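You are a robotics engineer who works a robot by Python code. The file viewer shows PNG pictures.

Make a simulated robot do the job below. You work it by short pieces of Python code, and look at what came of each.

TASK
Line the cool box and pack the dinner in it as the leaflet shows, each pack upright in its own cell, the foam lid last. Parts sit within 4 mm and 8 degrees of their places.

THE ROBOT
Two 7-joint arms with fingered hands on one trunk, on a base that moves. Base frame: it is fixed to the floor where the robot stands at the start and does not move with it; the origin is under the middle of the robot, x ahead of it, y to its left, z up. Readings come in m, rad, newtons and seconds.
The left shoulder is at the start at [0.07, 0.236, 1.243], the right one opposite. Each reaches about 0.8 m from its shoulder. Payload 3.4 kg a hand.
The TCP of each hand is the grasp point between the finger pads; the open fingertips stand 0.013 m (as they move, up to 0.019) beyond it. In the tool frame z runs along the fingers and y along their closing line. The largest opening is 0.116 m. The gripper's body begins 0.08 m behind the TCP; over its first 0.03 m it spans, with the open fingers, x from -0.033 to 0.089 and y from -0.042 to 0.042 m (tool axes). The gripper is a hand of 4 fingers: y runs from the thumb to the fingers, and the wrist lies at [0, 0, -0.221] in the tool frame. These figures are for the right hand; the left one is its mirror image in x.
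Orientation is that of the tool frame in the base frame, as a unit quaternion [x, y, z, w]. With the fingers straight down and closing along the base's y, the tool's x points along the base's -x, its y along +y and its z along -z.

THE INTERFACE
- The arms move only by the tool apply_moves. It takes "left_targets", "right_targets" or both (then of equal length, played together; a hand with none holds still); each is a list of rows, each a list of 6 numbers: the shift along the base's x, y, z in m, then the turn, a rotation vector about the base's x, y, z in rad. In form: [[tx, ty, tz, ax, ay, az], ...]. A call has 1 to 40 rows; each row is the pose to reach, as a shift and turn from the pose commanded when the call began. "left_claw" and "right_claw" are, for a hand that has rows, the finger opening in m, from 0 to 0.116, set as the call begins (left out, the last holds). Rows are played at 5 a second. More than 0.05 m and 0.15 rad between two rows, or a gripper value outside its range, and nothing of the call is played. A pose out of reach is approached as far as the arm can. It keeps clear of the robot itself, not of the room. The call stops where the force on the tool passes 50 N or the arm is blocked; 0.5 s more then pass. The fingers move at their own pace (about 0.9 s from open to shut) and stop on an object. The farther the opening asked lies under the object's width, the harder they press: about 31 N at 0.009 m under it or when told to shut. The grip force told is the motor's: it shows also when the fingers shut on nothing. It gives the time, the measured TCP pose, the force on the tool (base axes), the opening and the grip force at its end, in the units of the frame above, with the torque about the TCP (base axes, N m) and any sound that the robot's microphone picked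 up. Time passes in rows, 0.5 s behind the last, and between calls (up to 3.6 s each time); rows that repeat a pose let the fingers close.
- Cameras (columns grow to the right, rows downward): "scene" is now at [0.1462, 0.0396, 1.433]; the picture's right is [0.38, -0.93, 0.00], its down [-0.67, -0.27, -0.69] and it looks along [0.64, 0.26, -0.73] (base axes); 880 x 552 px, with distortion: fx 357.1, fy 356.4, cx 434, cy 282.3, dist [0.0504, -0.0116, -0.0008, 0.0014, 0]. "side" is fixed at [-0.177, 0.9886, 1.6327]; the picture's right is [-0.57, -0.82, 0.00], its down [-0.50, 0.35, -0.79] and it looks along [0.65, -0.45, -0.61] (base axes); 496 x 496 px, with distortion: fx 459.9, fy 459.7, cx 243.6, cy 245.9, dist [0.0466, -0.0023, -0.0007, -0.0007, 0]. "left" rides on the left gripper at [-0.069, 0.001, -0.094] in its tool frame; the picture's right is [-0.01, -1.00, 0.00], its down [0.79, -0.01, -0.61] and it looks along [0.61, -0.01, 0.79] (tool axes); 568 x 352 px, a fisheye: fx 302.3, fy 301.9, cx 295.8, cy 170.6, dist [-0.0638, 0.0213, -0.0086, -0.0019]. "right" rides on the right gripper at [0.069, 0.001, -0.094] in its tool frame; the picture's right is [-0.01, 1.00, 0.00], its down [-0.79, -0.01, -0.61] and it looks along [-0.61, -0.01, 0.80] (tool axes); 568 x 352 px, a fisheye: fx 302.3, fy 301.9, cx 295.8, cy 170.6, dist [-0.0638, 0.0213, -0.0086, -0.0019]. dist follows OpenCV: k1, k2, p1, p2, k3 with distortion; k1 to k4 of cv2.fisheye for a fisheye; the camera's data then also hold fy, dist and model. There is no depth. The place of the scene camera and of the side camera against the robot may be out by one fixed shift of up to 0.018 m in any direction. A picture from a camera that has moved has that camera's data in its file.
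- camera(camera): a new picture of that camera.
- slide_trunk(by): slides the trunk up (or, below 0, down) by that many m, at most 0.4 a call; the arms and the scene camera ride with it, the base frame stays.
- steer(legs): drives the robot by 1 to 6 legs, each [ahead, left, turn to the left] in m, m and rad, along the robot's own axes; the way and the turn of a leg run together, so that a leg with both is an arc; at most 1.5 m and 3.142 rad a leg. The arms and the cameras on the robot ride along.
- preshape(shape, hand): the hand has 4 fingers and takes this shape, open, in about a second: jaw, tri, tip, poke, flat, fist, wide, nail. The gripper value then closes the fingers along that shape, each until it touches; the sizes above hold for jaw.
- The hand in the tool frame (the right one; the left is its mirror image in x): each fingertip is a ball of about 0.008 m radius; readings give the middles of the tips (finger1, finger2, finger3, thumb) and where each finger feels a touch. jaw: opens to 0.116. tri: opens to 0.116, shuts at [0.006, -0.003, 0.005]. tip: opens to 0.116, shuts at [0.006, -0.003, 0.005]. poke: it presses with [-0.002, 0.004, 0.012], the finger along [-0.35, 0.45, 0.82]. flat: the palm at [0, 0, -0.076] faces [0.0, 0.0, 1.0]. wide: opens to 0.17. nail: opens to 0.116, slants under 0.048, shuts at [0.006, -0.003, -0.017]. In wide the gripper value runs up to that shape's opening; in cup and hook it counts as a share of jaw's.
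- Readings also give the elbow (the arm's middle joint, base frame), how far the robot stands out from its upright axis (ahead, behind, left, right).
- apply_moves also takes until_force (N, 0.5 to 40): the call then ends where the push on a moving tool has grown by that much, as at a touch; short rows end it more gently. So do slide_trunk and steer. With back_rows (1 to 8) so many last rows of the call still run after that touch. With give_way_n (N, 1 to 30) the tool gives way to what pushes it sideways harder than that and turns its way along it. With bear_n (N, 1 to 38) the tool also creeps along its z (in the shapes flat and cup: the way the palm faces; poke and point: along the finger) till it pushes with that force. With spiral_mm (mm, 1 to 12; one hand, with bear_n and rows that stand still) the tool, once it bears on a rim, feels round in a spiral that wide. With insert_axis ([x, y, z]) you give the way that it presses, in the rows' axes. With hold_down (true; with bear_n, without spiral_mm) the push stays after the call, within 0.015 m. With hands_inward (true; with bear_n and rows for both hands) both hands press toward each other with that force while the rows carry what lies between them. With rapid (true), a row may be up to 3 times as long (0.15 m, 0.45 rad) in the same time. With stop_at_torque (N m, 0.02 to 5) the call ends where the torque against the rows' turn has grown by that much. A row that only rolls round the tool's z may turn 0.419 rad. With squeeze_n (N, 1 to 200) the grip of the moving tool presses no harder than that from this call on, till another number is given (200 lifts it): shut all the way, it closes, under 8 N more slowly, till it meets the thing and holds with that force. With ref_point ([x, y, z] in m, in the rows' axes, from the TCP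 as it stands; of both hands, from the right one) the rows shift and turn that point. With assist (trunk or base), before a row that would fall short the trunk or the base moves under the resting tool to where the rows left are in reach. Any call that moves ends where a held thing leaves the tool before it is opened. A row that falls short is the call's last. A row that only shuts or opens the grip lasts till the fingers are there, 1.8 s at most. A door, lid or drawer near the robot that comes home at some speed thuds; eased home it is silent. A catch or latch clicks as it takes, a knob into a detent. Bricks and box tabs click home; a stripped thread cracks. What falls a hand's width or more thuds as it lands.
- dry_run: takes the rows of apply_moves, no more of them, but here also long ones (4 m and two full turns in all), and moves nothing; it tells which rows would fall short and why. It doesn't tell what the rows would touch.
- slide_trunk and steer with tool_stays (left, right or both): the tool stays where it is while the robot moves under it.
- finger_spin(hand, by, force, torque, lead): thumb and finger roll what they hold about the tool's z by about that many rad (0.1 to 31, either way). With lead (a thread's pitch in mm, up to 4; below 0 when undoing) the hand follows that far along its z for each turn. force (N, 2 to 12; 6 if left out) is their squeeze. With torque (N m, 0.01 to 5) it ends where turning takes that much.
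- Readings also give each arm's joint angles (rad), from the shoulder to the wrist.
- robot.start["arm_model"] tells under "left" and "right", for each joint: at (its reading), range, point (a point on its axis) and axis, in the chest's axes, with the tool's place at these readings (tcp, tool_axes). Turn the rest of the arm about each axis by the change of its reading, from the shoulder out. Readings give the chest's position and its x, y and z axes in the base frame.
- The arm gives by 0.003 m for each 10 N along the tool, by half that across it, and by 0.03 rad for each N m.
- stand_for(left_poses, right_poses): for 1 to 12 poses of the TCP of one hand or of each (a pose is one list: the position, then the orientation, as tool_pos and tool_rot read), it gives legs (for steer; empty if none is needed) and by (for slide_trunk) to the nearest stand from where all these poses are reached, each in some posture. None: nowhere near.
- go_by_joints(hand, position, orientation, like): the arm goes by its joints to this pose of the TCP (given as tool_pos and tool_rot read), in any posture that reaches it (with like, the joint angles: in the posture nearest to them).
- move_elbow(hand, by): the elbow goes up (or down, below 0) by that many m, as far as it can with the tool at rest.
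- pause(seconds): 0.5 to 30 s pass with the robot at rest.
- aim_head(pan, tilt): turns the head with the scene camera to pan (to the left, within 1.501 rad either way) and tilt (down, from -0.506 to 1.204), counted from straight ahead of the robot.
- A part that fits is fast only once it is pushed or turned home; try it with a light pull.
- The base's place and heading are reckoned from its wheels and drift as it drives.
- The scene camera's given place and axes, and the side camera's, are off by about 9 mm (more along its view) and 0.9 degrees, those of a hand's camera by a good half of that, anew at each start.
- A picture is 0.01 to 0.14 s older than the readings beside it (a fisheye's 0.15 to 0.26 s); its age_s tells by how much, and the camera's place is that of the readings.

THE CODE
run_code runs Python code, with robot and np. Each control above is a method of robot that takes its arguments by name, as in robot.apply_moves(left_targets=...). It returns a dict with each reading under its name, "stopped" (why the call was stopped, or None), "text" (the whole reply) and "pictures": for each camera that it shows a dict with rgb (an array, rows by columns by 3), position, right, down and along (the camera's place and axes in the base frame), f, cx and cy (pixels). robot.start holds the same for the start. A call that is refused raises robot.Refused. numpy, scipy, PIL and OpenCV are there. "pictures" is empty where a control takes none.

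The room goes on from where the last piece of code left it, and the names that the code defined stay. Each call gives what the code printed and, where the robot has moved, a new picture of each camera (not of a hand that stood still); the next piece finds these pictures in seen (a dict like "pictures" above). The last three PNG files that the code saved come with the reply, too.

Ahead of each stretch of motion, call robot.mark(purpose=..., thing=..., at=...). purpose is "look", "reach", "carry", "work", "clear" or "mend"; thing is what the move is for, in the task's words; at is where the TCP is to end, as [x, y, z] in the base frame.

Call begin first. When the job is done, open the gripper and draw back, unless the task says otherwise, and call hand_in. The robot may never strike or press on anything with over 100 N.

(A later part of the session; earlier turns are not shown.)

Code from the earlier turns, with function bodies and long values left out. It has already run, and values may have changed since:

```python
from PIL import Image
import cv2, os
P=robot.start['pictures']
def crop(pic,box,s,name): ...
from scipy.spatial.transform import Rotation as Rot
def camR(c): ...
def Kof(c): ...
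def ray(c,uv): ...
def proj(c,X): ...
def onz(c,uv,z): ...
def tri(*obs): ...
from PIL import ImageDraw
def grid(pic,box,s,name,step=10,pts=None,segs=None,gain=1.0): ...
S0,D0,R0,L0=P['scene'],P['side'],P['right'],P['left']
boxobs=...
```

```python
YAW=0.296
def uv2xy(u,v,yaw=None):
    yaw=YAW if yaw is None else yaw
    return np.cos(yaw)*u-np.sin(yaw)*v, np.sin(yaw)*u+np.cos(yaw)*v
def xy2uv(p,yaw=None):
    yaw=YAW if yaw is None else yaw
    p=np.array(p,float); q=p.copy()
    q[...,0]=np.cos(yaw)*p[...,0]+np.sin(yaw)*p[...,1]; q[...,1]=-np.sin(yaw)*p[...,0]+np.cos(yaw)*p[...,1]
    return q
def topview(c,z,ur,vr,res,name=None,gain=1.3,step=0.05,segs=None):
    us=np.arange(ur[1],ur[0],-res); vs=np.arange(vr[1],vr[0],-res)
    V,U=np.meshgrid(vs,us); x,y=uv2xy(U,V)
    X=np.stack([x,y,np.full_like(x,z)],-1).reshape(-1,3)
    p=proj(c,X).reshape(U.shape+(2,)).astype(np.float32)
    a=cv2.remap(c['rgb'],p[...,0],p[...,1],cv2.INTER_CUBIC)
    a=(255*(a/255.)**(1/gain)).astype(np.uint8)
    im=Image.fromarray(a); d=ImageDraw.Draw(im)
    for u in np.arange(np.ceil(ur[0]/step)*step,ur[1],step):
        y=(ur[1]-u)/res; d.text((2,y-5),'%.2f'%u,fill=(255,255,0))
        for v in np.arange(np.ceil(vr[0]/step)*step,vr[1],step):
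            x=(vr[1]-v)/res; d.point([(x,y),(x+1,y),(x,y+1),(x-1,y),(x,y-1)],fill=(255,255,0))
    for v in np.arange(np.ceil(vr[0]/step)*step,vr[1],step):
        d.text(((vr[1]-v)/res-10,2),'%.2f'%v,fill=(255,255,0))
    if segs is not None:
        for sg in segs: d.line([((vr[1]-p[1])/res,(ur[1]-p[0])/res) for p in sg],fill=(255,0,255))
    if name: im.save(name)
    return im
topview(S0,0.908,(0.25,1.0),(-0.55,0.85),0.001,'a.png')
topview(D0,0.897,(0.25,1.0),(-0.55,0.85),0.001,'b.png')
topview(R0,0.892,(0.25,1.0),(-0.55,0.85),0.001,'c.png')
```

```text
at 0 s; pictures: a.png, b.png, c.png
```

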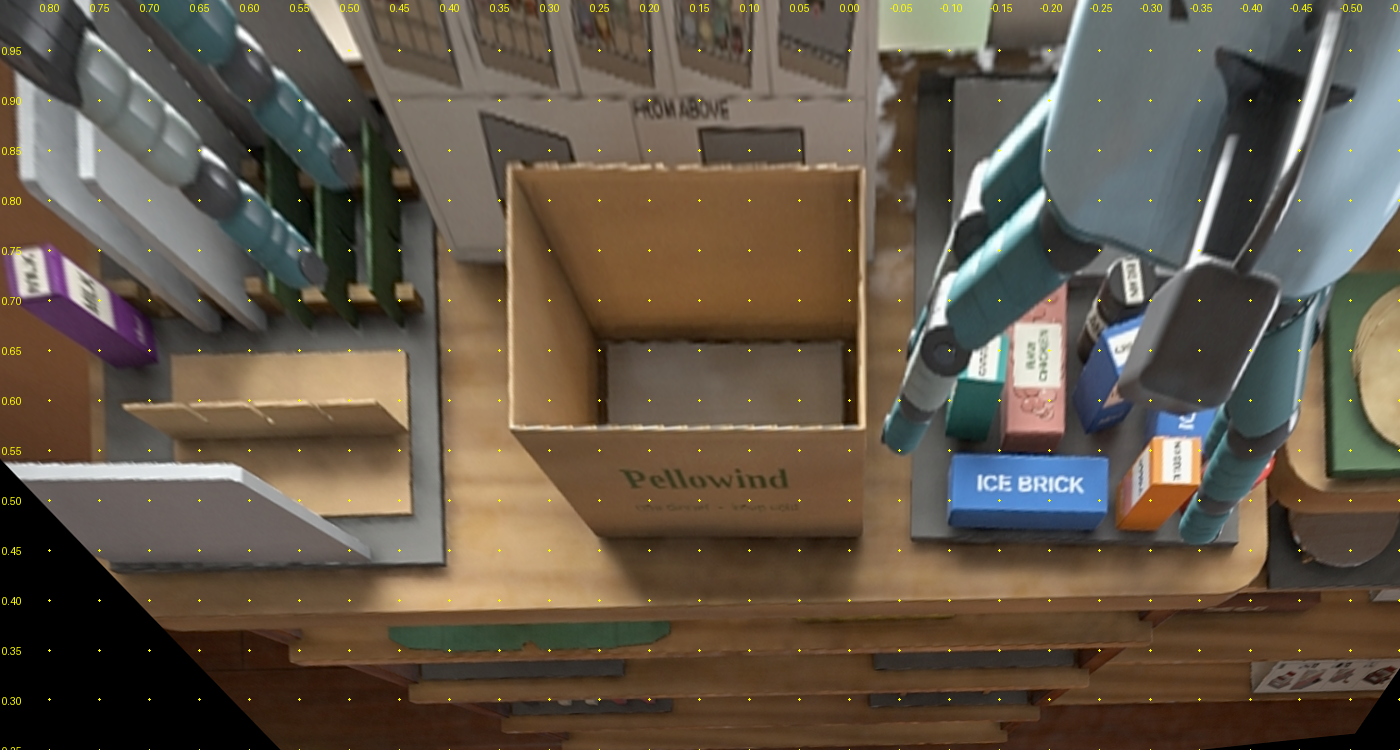

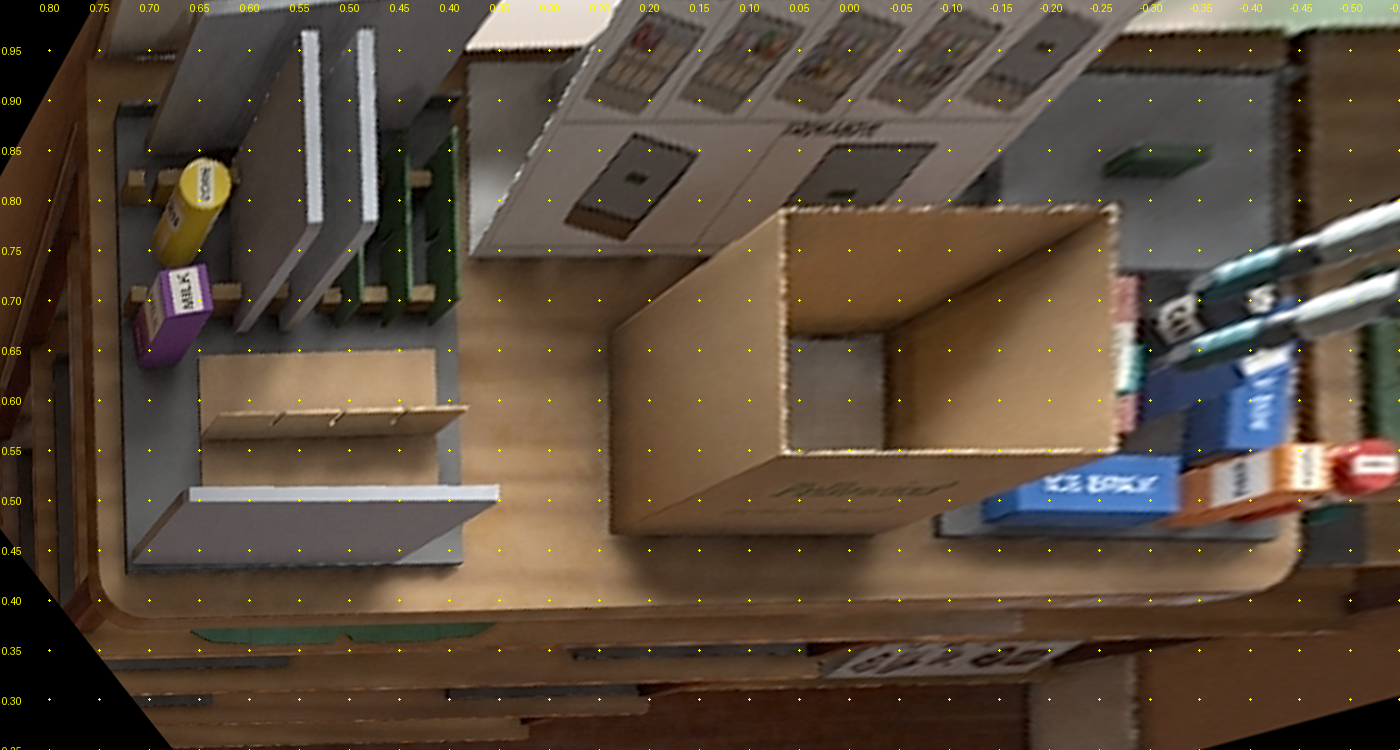

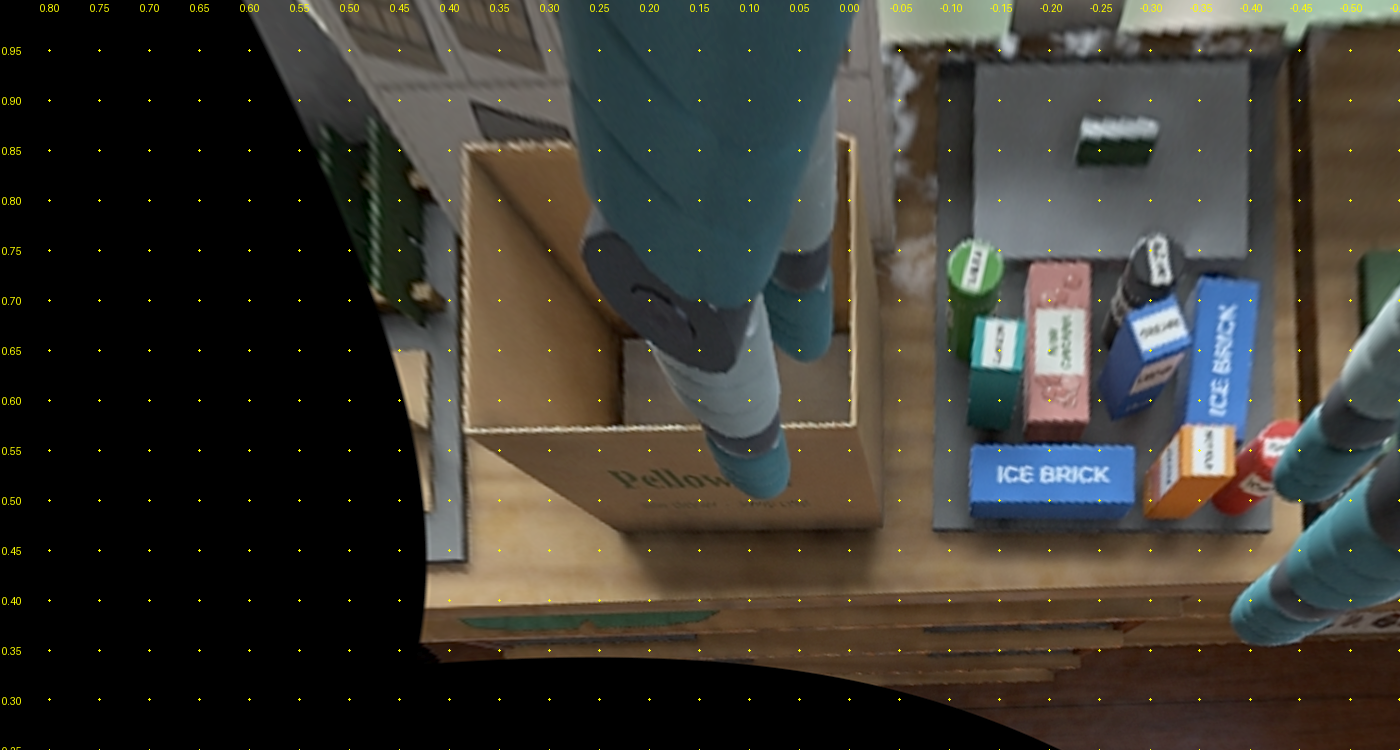

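```python
topview(L0,0.16,(-0.5,0.6),(-0.6,0.9),0.0015,'a.png',gain=1.8,step=0.1)
topview(D0,0.16,(-0.5,0.6),(-0.6,0.9),0.0015,'b.png',gain=1.8,step=0.1)
def toolR(yaw,tilt_x=0,tilt_y=0):
    # fingers down; yaw=0: closing along base y (tool x -> -x)
    R=Rot.from_euler('z',yaw)*Rot.from_quat([0,1,0,0])
    return R*Rot.from_euler('xy',[tilt_x,tilt_y])
def W(u,v,z): return np.array([*uv2xy(u,v),z])
def pose(p,R): return list(map(float,p))+list(map(float,R.as_quat()))
for nm,h,ps in [('backlong','left',[pose(W(0.87,0.57,1.0),toolR(YAW+np.pi/2))]),('backlong2','left',[pose(W(0.87,0.57,1.0),toolR(YAW-np.pi/2))]),
  ('short','left',[pose(W(0.75,0.61,1.0),toolR(YAW))]),('lid','right',[pose(W(0.84,-0.26,0.92),toolR(YAW+np.pi/2))]),('box','right',[pose(W(0.65,0.11,1.0),toolR(YAW+np.pi/2))])]:
    r=robot.stand_for(**{h+'_poses':ps}); print(nm,r['text'])
grid(D0,(330,200,496,496),4,'c.png',step=20,gain=2)
```

```text
backlong legs: [[0.0, 0.375, 0.0], [0.0, 0.0, -0.524]]
by: 0.0
backlong2 legs: [[0.0, 0.375, 0.0], [0.0, 0.0, -0.524]]
by: 0.0
short legs: [[0.0, 0.375, 0.0], [0.0, 0.0, -0.262]]
by: 0.0
lid legs: [[0.15, -0.075, 0.0], [0.0, 0.0, 1.047]]
by: -0.1
box legs: [[0.075, 0.15, 0.0], [0.0, 0.0, 0.524]]
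by: 0.0
at 0 s; pictures: scene, side, a.png, b.png, c.png
```

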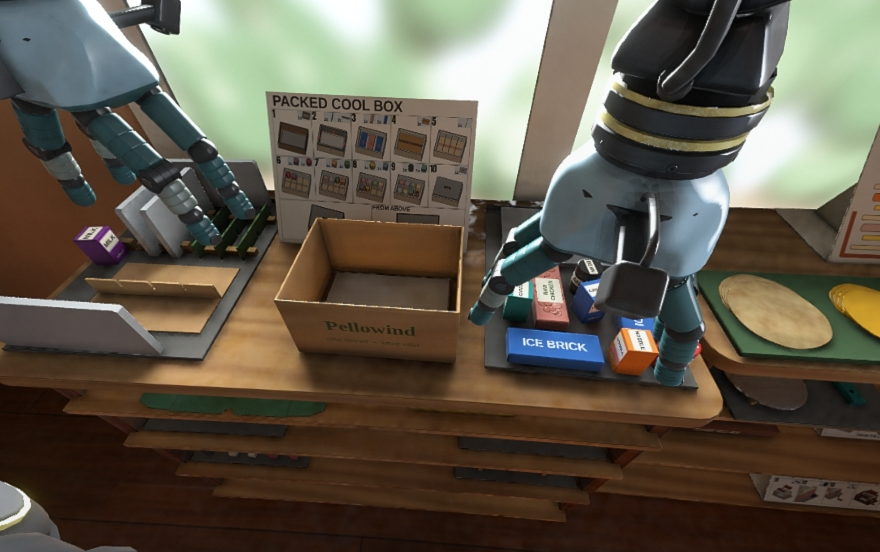

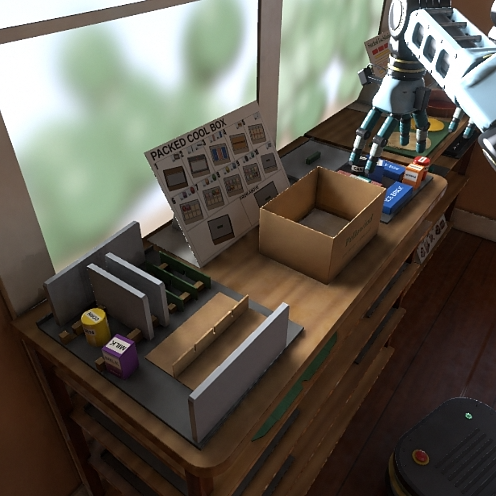

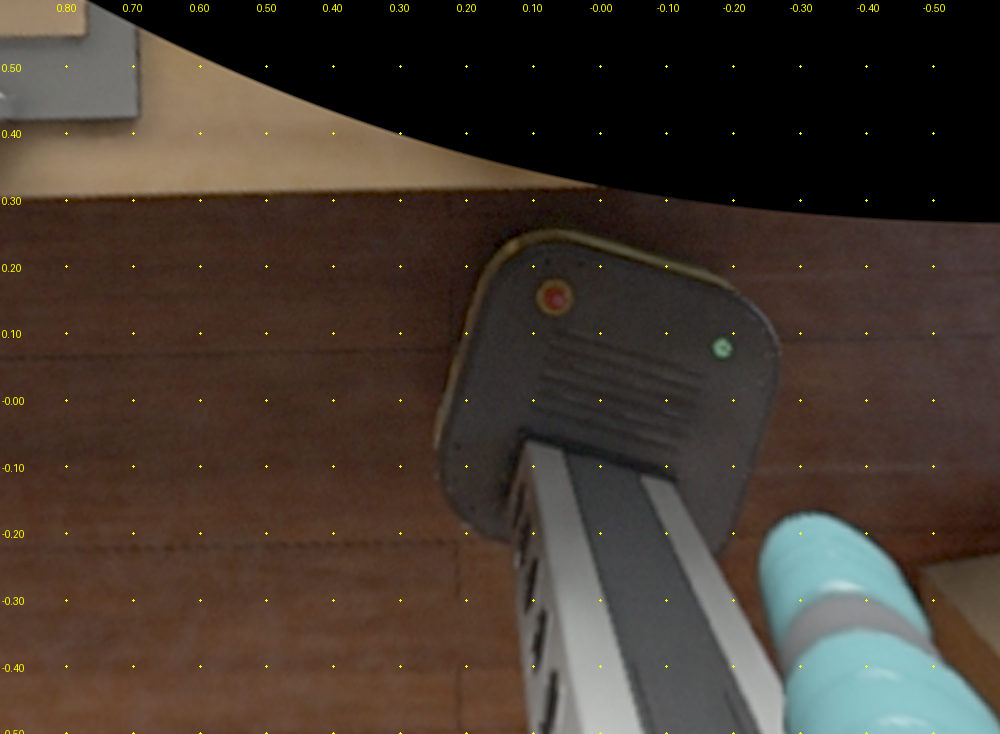

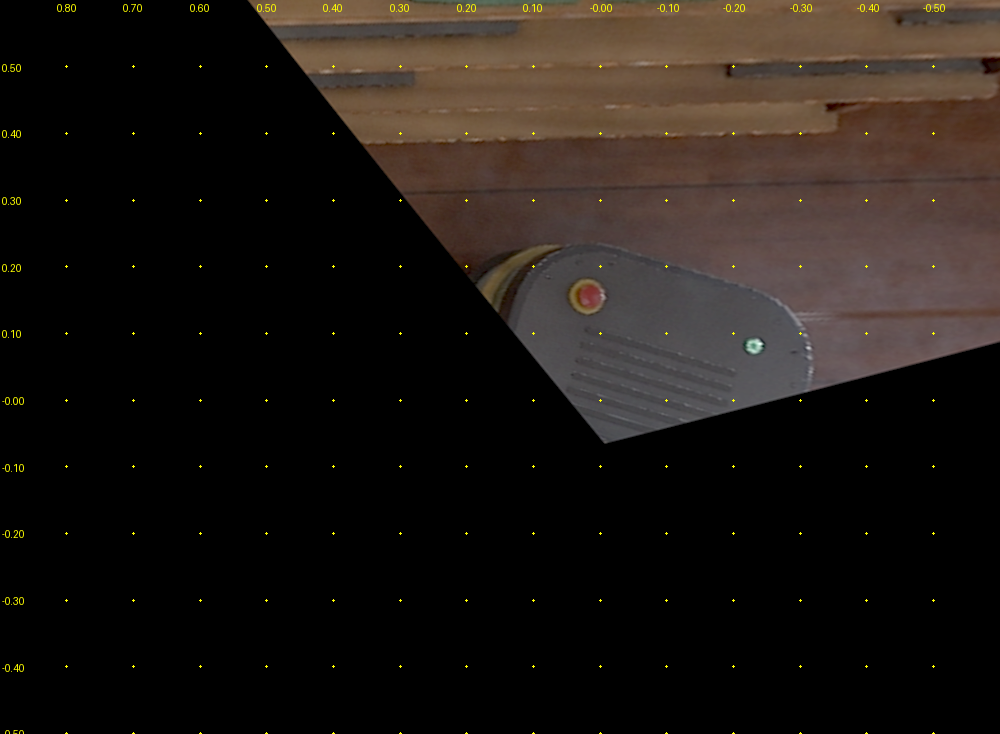

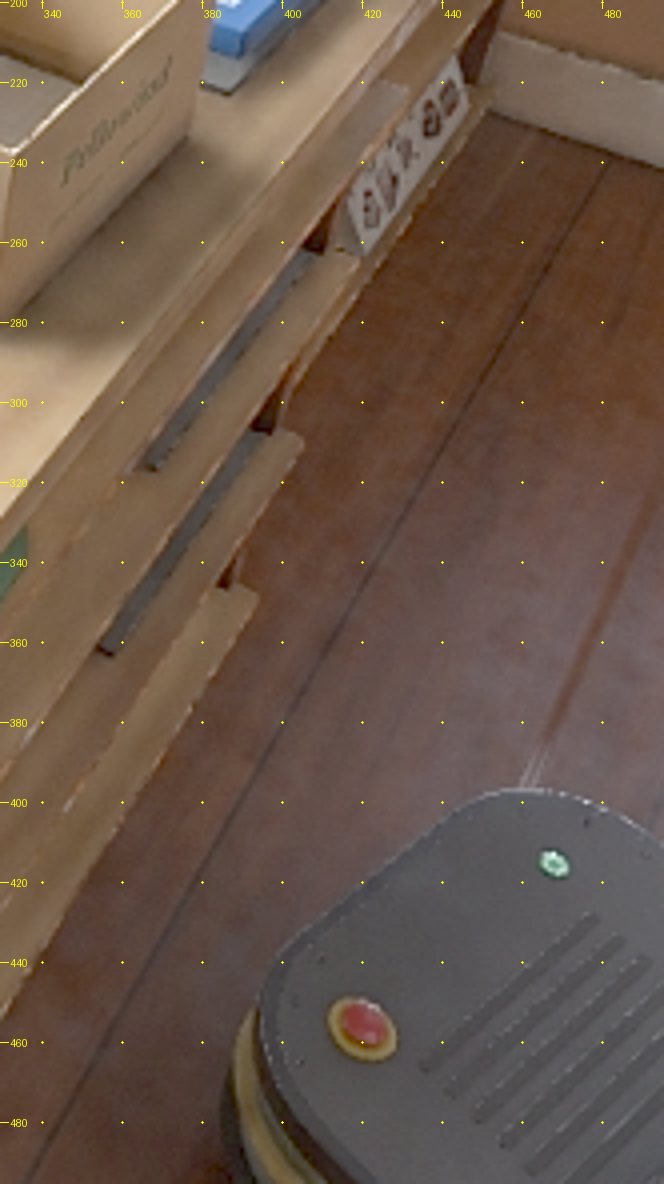

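```python
import time
AM=robot.start['arm_model']
def fk(h,q,allp=False):
    m=AM[h]; R=np.eye(3); t=np.zeros(3); pts=[];axs=[]
    for i in range(7):
        p=np.array(m['point'][i]); a=np.array(m['axis'][i]); a=a/np.linalg.norm(a)
        pts.append(R@p+t); axs.append(R@a)
        Ri=Rot.from_rotvec(a*(q[i]-m['at'][i])).as_matrix()
        t=t+R@(p-Ri@p); R=R@Ri
    P_=R@np.array(m['tcp'])+t; Rt=R@np.array(m['tool_axes']).T
    return (P_,Rt,np.array(pts),np.array(axs)) if allp else (P_,Rt)
for h in ['left','right']:
    q=np.array(AM[h]['at']);
    for e in [0.035,0.2,0.35,0.5,0.7,1.0,1.5,2.0,2.5]:
        q[3]=e; p,R,pts,ax=fk(h,q,True); print(h,e,np.linalg.norm(pts[5]-pts[1]).round(4),end='; ')
    print()
def ik(h,p,R,q0,w=0.02,iters=80,margin=0.05):
    q=np.array(q0,float); rng=np.array(AM[h]['range']); lo=rng[:,0]+margin; hi=rng[:,1]-margin
    for it in range(iters):
        P_,Rt,pts,ax=fk(h,q,True)
        e=np.r_[p-P_,0.3*Rot.from_matrix(R@Rt.T).as_rotvec()]
        if np.linalg.norm(e)<2e-4: break
        J=np.r_[np.cross(ax,P_-pts).T,0.3*ax.T]
        free=np.ones(7,bool)
        for _ in range(3):
            Jf=J*free; dq=Jf.T@np.linalg.solve(Jf@Jf.T+w*w*np.eye(6),e)
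            bad=((q<=lo+1e-6)&(dq<0))|((q>=hi-1e-6)&(dq>0))
            if not bad.any(): break
            free&=~bad
        q=np.clip(q+dq*min(1,0.3/np.abs(dq).max()),lo,hi)
    return q,np.linalg.norm(e)
# liner and other parts, scene+side
grid(S0,(0,150,290,370),4.5,'a.png',gain=1.5)
grid(D0,(25,210,315,455),4.5,'b.png',gain=1.5)
```

```text
left 0.035 0.578; left 0.2 0.5799; left 0.35 0.5782; left 0.5 0.5733; left 0.7 0.5618; left 1.0 0.5341; left 1.5 0.4617; left 2.0 0.3608; left 2.5 0.238; 
right 0.035 0.5779; right 0.2 0.5799; right 0.35 0.5782; right 0.5 0.5733; right 0.7 0.5618; right 1.0 0.5341; right 1.5 0.4617; right 2.0 0.3609; right 2.5 0.238;
at 0 s; pictures: a.png, b.png
```

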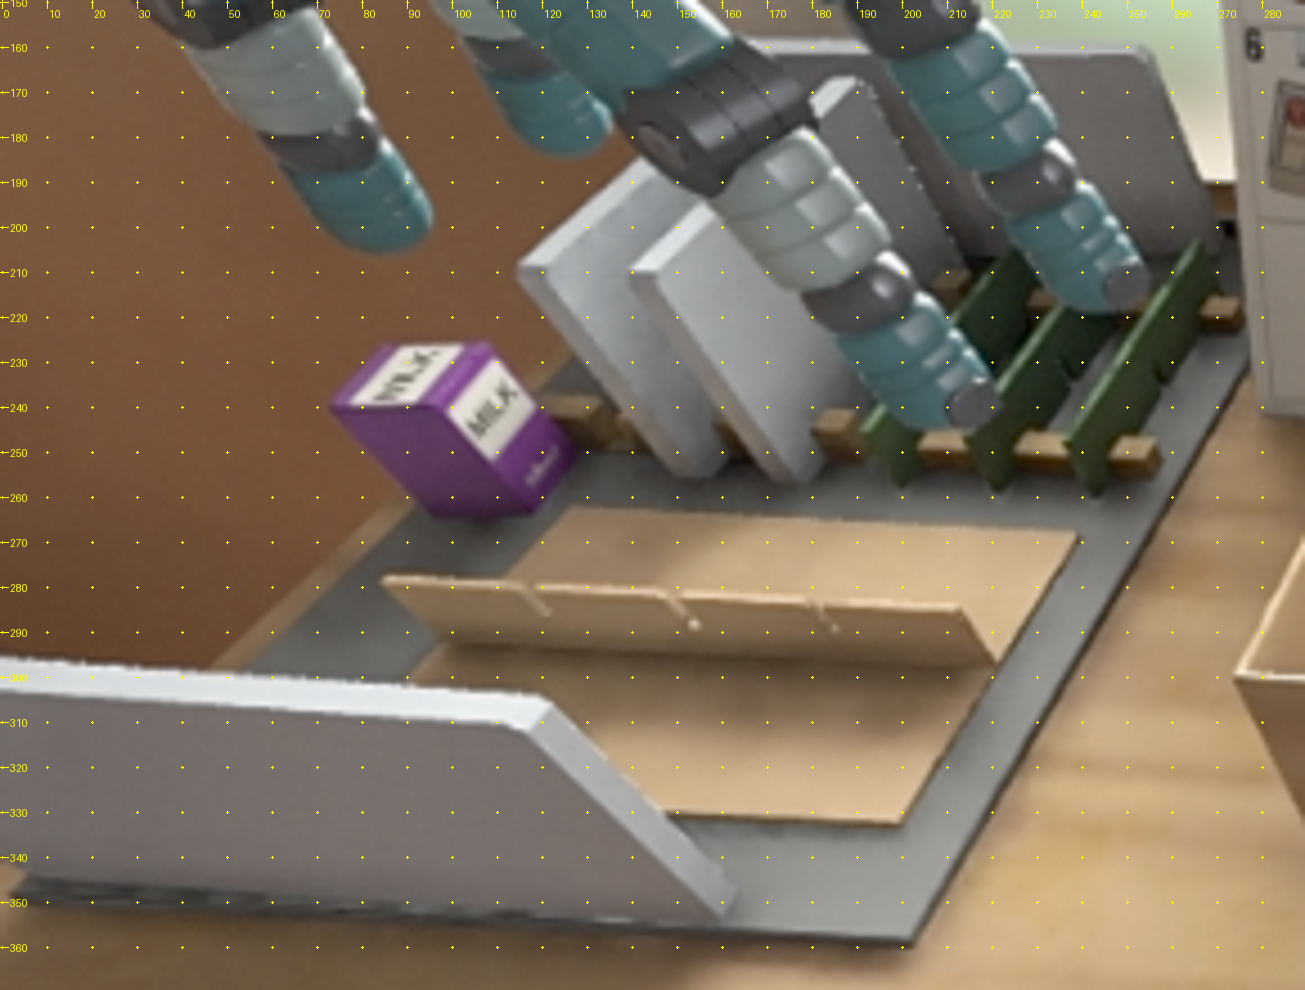

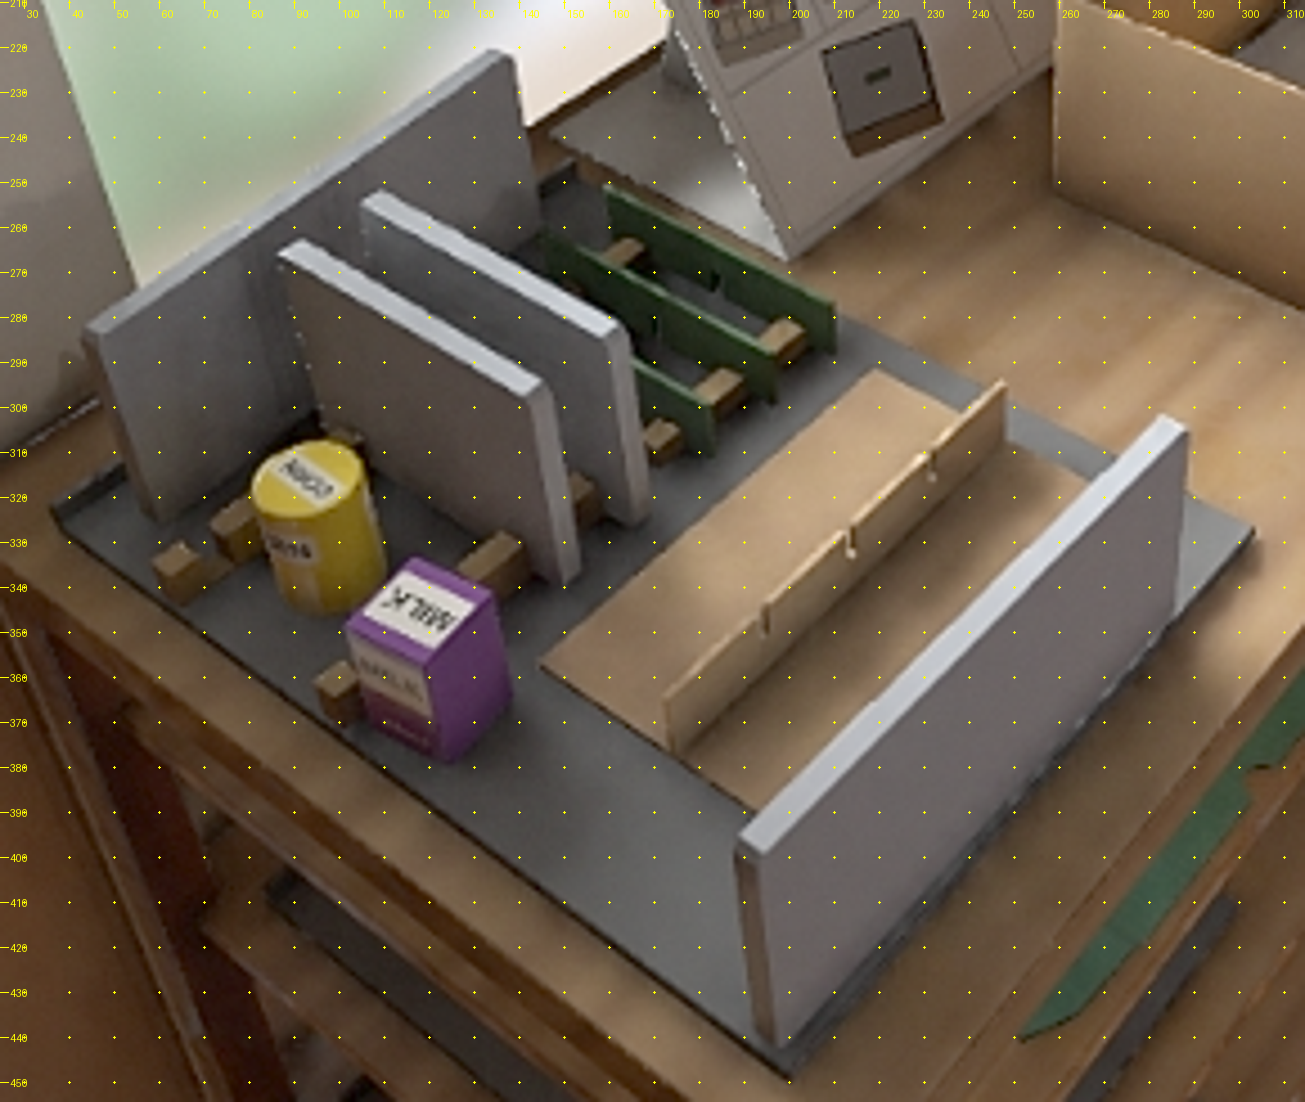

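```python
YAW=0.296
o={
'long1 top R front':[(S0,(117.5,311.5)),(D0,(288.5,305))],
'long1 top R back':[(S0,(122,305)),(D0,(283,301.5))],
'long2 top R front':[(S0,(254.5,162.5)),(D0,(138.5,223))],
'shortR top front L':[(S0,(139.5,209)),(D0,(158.5,285))],
'shortR top back R':[(S0,(190.5,166.5)),(D0,(109.5,252))],
'shortL top front L':[(S0,(114.5,208)),(D0,(140.5,297.5))],
'tray FR':[(S0,(202,358)),(D0,(303.3,327.5))],
'shelf BR':[(S0,(239,268.5)),(D0,(219,291.5))],
'shelf BL':[(S0,(126,262)),(D0,(144.5,357))],
'rib top R':[(S0,(212.5,284.5)),(D0,(247.5,294.5))],
'rib top L':[(S0,(84.5,278)),(D0,(172.5,364.5))],
'leaflet TL':[(S0,(266,91.5)),(D0,(144,152))],
'leaflet TR':[(S0,(478,101)),(D0,(257,100))],
'leaflet BL':[(S0,(280,242)),(D0,(200,267))],
}
for k,v in o.items():
    X,e=tri(*v); print(k,xy2uv(X),e[0])
for k,o_ in boxobs.items(): print(k,xy2uv(tri(*o_[:2])[0]))
print(xy2uv(onz(D0,[(43,283),(47.5,284),(138.5,223),(188.5,395),(194,399.5),(288.5,305)],1.027)))
```

```text
long1 top R front [0.4331 0.4668 1.0284] 0.0017
long1 top R back [0.4446 0.4673 1.03  ] 0.001
long2 top R front [0.8558 0.4575 1.0285] 0.0029
shortR top front L [0.6573 0.5815 1.0351] 0.0025
shortR top back R [0.8125 0.5737 1.0356] 0.0024
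shortL top front L [0.6565 0.6269 1.0355] 0.0015
tray FR [0.4322 0.4018 0.9135] 0.0025
shelf BR [0.635  0.4337 0.9202] 0.0009
shelf BL [0.6294 0.6618 0.9209] 0.0026
rib top R [0.5567 0.4307 0.9555] 0.0017
rib top L [0.5508 0.6592 0.9564] 0.002
leaflet TL [0.8816 0.3905 1.1703] 0.0004
leaflet TR [ 0.8771 -0.0241  1.1708] 0.0008
leaflet BL [0.733  0.3904 0.912 ] 0.0002
FLt [0.4627 0.2515 1.0433]
FRt [ 0.463  -0.0121  1.0444]
BLt [0.6588 0.2533 1.0432]
BRt [ 0.6591 -0.0118  1.0437]
FLb [0.4611 0.2519 0.9101]
FRb [ 0.4622 -0.0117  0.9068]
[[0.8411 0.7111 1.027 ]
 [0.8317 0.7075 1.027 ]
 [0.8531 0.4586 1.027 ]
 [0.444  0.7202 1.027 ]
 [0.4321 0.7208 1.027 ]
 [0.4319 0.4665 1.027 ]]
at 0 s; pictures: none, as the robot has not moved
```

```python
PICS={}   # name -> picture with state
STATE={'r':robot.start,'stand':0}
def keep(name,pics,r=None,cams=None):
    r=r or STATE['r']
    for k,v in pics.items():
        if cams and k not in cams: continue
        d=dict(v); d['cam']=k; d['stand']=STATE['stand']; d['r']={a:b for a,b in r.items() if a not in('pictures','arm_model')}
        PICS[name+'_'+k]=d
keep('s0',P)
def leg_to(x,y,h):
    x0,y0,h0=STATE['r']['robot x, y, heading']
    d=np.array([[np.cos(h0),np.sin(h0)],[-np.sin(h0),np.cos(h0)]])@np.array([x-x0,y-y0]); th=h-h0
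    if abs(th)>1e-4:
        V=np.array([[np.sin(th),-(1-np.cos(th))],[1-np.cos(th),np.sin(th)]])/th; d=np.linalg.solve(V,d)
    return [float(d[0]),float(d[1]),float(th)]
x,y=uv2xy(0.095,0.345); lg=leg_to(x,y,-0.487); print(lg)
robot.mark(purpose='reach',thing='long foam liner',at=[float(a) for a in W(0.855,0.575,1.01)])
r=robot.steer(legs=[lg]); STATE['r']=r; STATE['stand']=1
print(r['text'])
```

```text
[-0.09462256370027691, 0.34615899550624524, -0.488]
clock: 3.3
left_tool_pos: [0.4283, 0.5118, 1.2583]
left_tool_rot: [0.237, 0.971, 0.0, 0.0]
left_ft_force: [-0.3, -0.9, -0.9]
left_moment: [0.0, -0.01, 0.0]
left_opening: 0.1162
left_grip_force: 0.1
left_shape: jaw
left_fingertips: [[-0.0191, 0.0658, 0.0047], [0.0191, 0.0657, 0.0054], [0.0182, -0.067, 0.0053], [-0.0195, -0.0661, 0.0048]]
left_joint angles: [0.361, 2.192, 0.161, 2.03, -0.782, 1.752, -1.103]
left_elbow: [0.2373, 0.7405, 1.4069]
right_tool_pos: [0.3002, 0.1895, 1.2178]
right_tool_rot: [0.238, 0.971, 0.0, -0.001]
right_ft_force: [0.0, -0.1, 0.1]
right_moment: [-0.01, 0.03, 0.0]
right_opening: 0.116
right_grip_force: 0.0
right_shape: jaw
right_fingertips: [[0.0183, 0.066, 0.0052], [-0.0185, 0.0656, 0.0053], [-0.0188, -0.0658, 0.0056], [0.0191, -0.0653, 0.0052]]
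right_joint angles: [2.491, 0.293, -1.88, 1.766, -0.71, 1.457, 2.848]
right_elbow: [0.0711, -0.0157, 1.4531]
trunk travel left (down, up): [-0.75, 0.19]
robot x, y, heading: [-0.0083, 0.3548, -0.48]
stands out: [0.409, 0.263, 0.533, 0.349]
chest position: [-0.0051, 0.353, 1.2437]
chest axes: [[0.887, -0.4618, -0.0018], [0.4618, 0.887, -0.0007], [0.0019, -0.0002, 1.0]]
head pan, tilt: [0.384, 0.813]
at 3 s; pictures: scene, right, left, side
```

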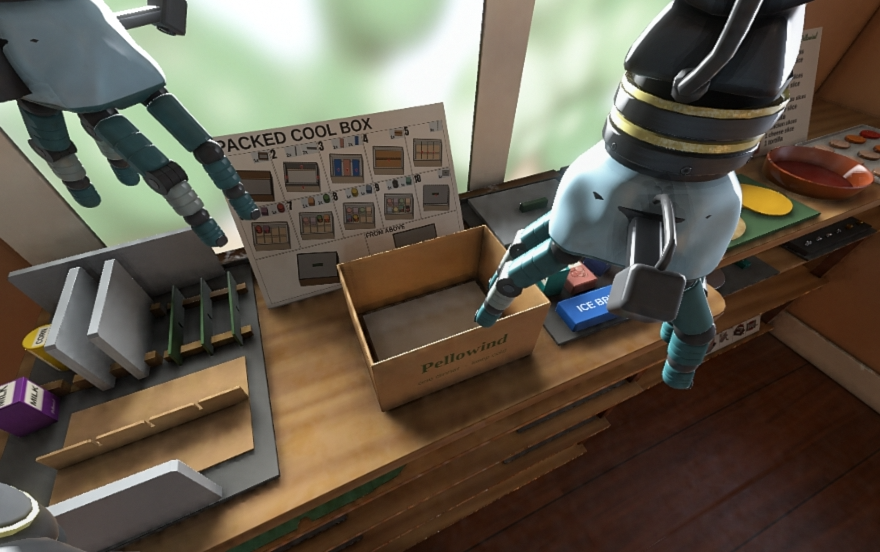

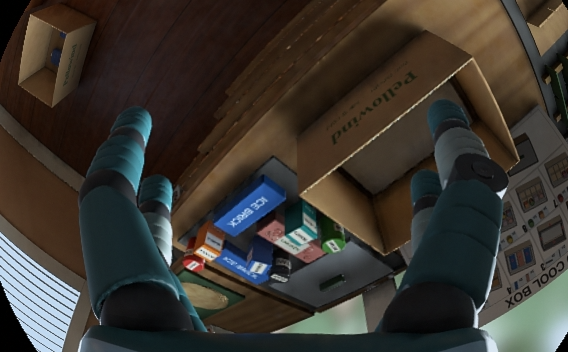

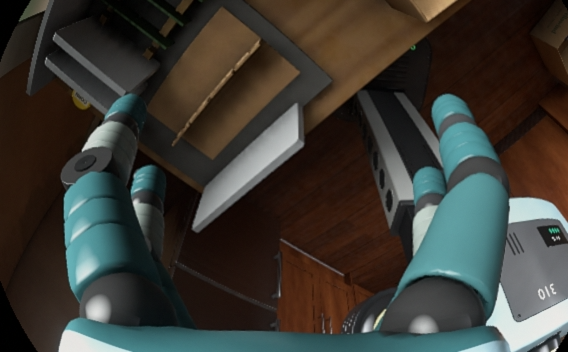

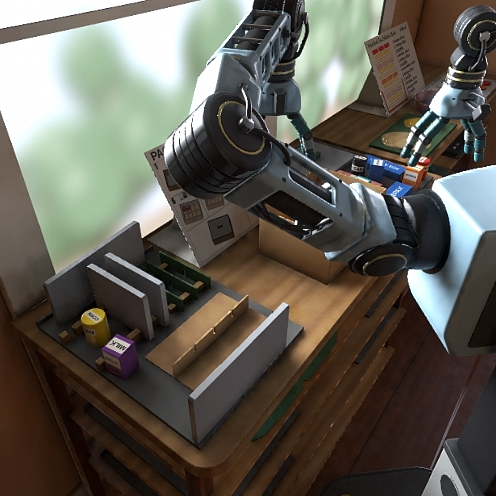

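```python
def snap(name,cams=('scene','left','right','side')):
    for c in cams:
        r=robot.camera(camera=c)
        keep(name,{c:r['pictures'][c]})
    return r
r_=snap('s1'); print(r_.keys(), r_['text'])
for k in ['scene','left','right']: print(k,PICS['s1_'+k]['position'],seen[k]['position'],PICS['s1_'+k]['along'])
grid(PICS['s1_scene'],(0,215,290,552),4,'a.png',gain=1.5)
grid(PICS['s1_scene'],(325,215,570,420),5.5,'b.png',gain=1.5)
grid(PICS['s1_left'],(10,0,350,245),4,'c.png',gain=1.6)
```

```text
dict_keys(['stopped', 'text', 'taken', 'pictures']) taken
scene [0.1402 0.3206 1.433 ] [0.1402 0.3206 1.433 ] [ 0.683  -0.0655 -0.7275]
left [0.4889 0.4806 1.3521] [0.4889 0.4806 1.3521] [-0.5418  0.2765 -0.7937]
right [0.2401 0.222  1.3111] [0.2401 0.222  1.3111] [ 0.5337 -0.2863 -0.7957]
at 3 s; pictures: a.png, b.png, c.png
```

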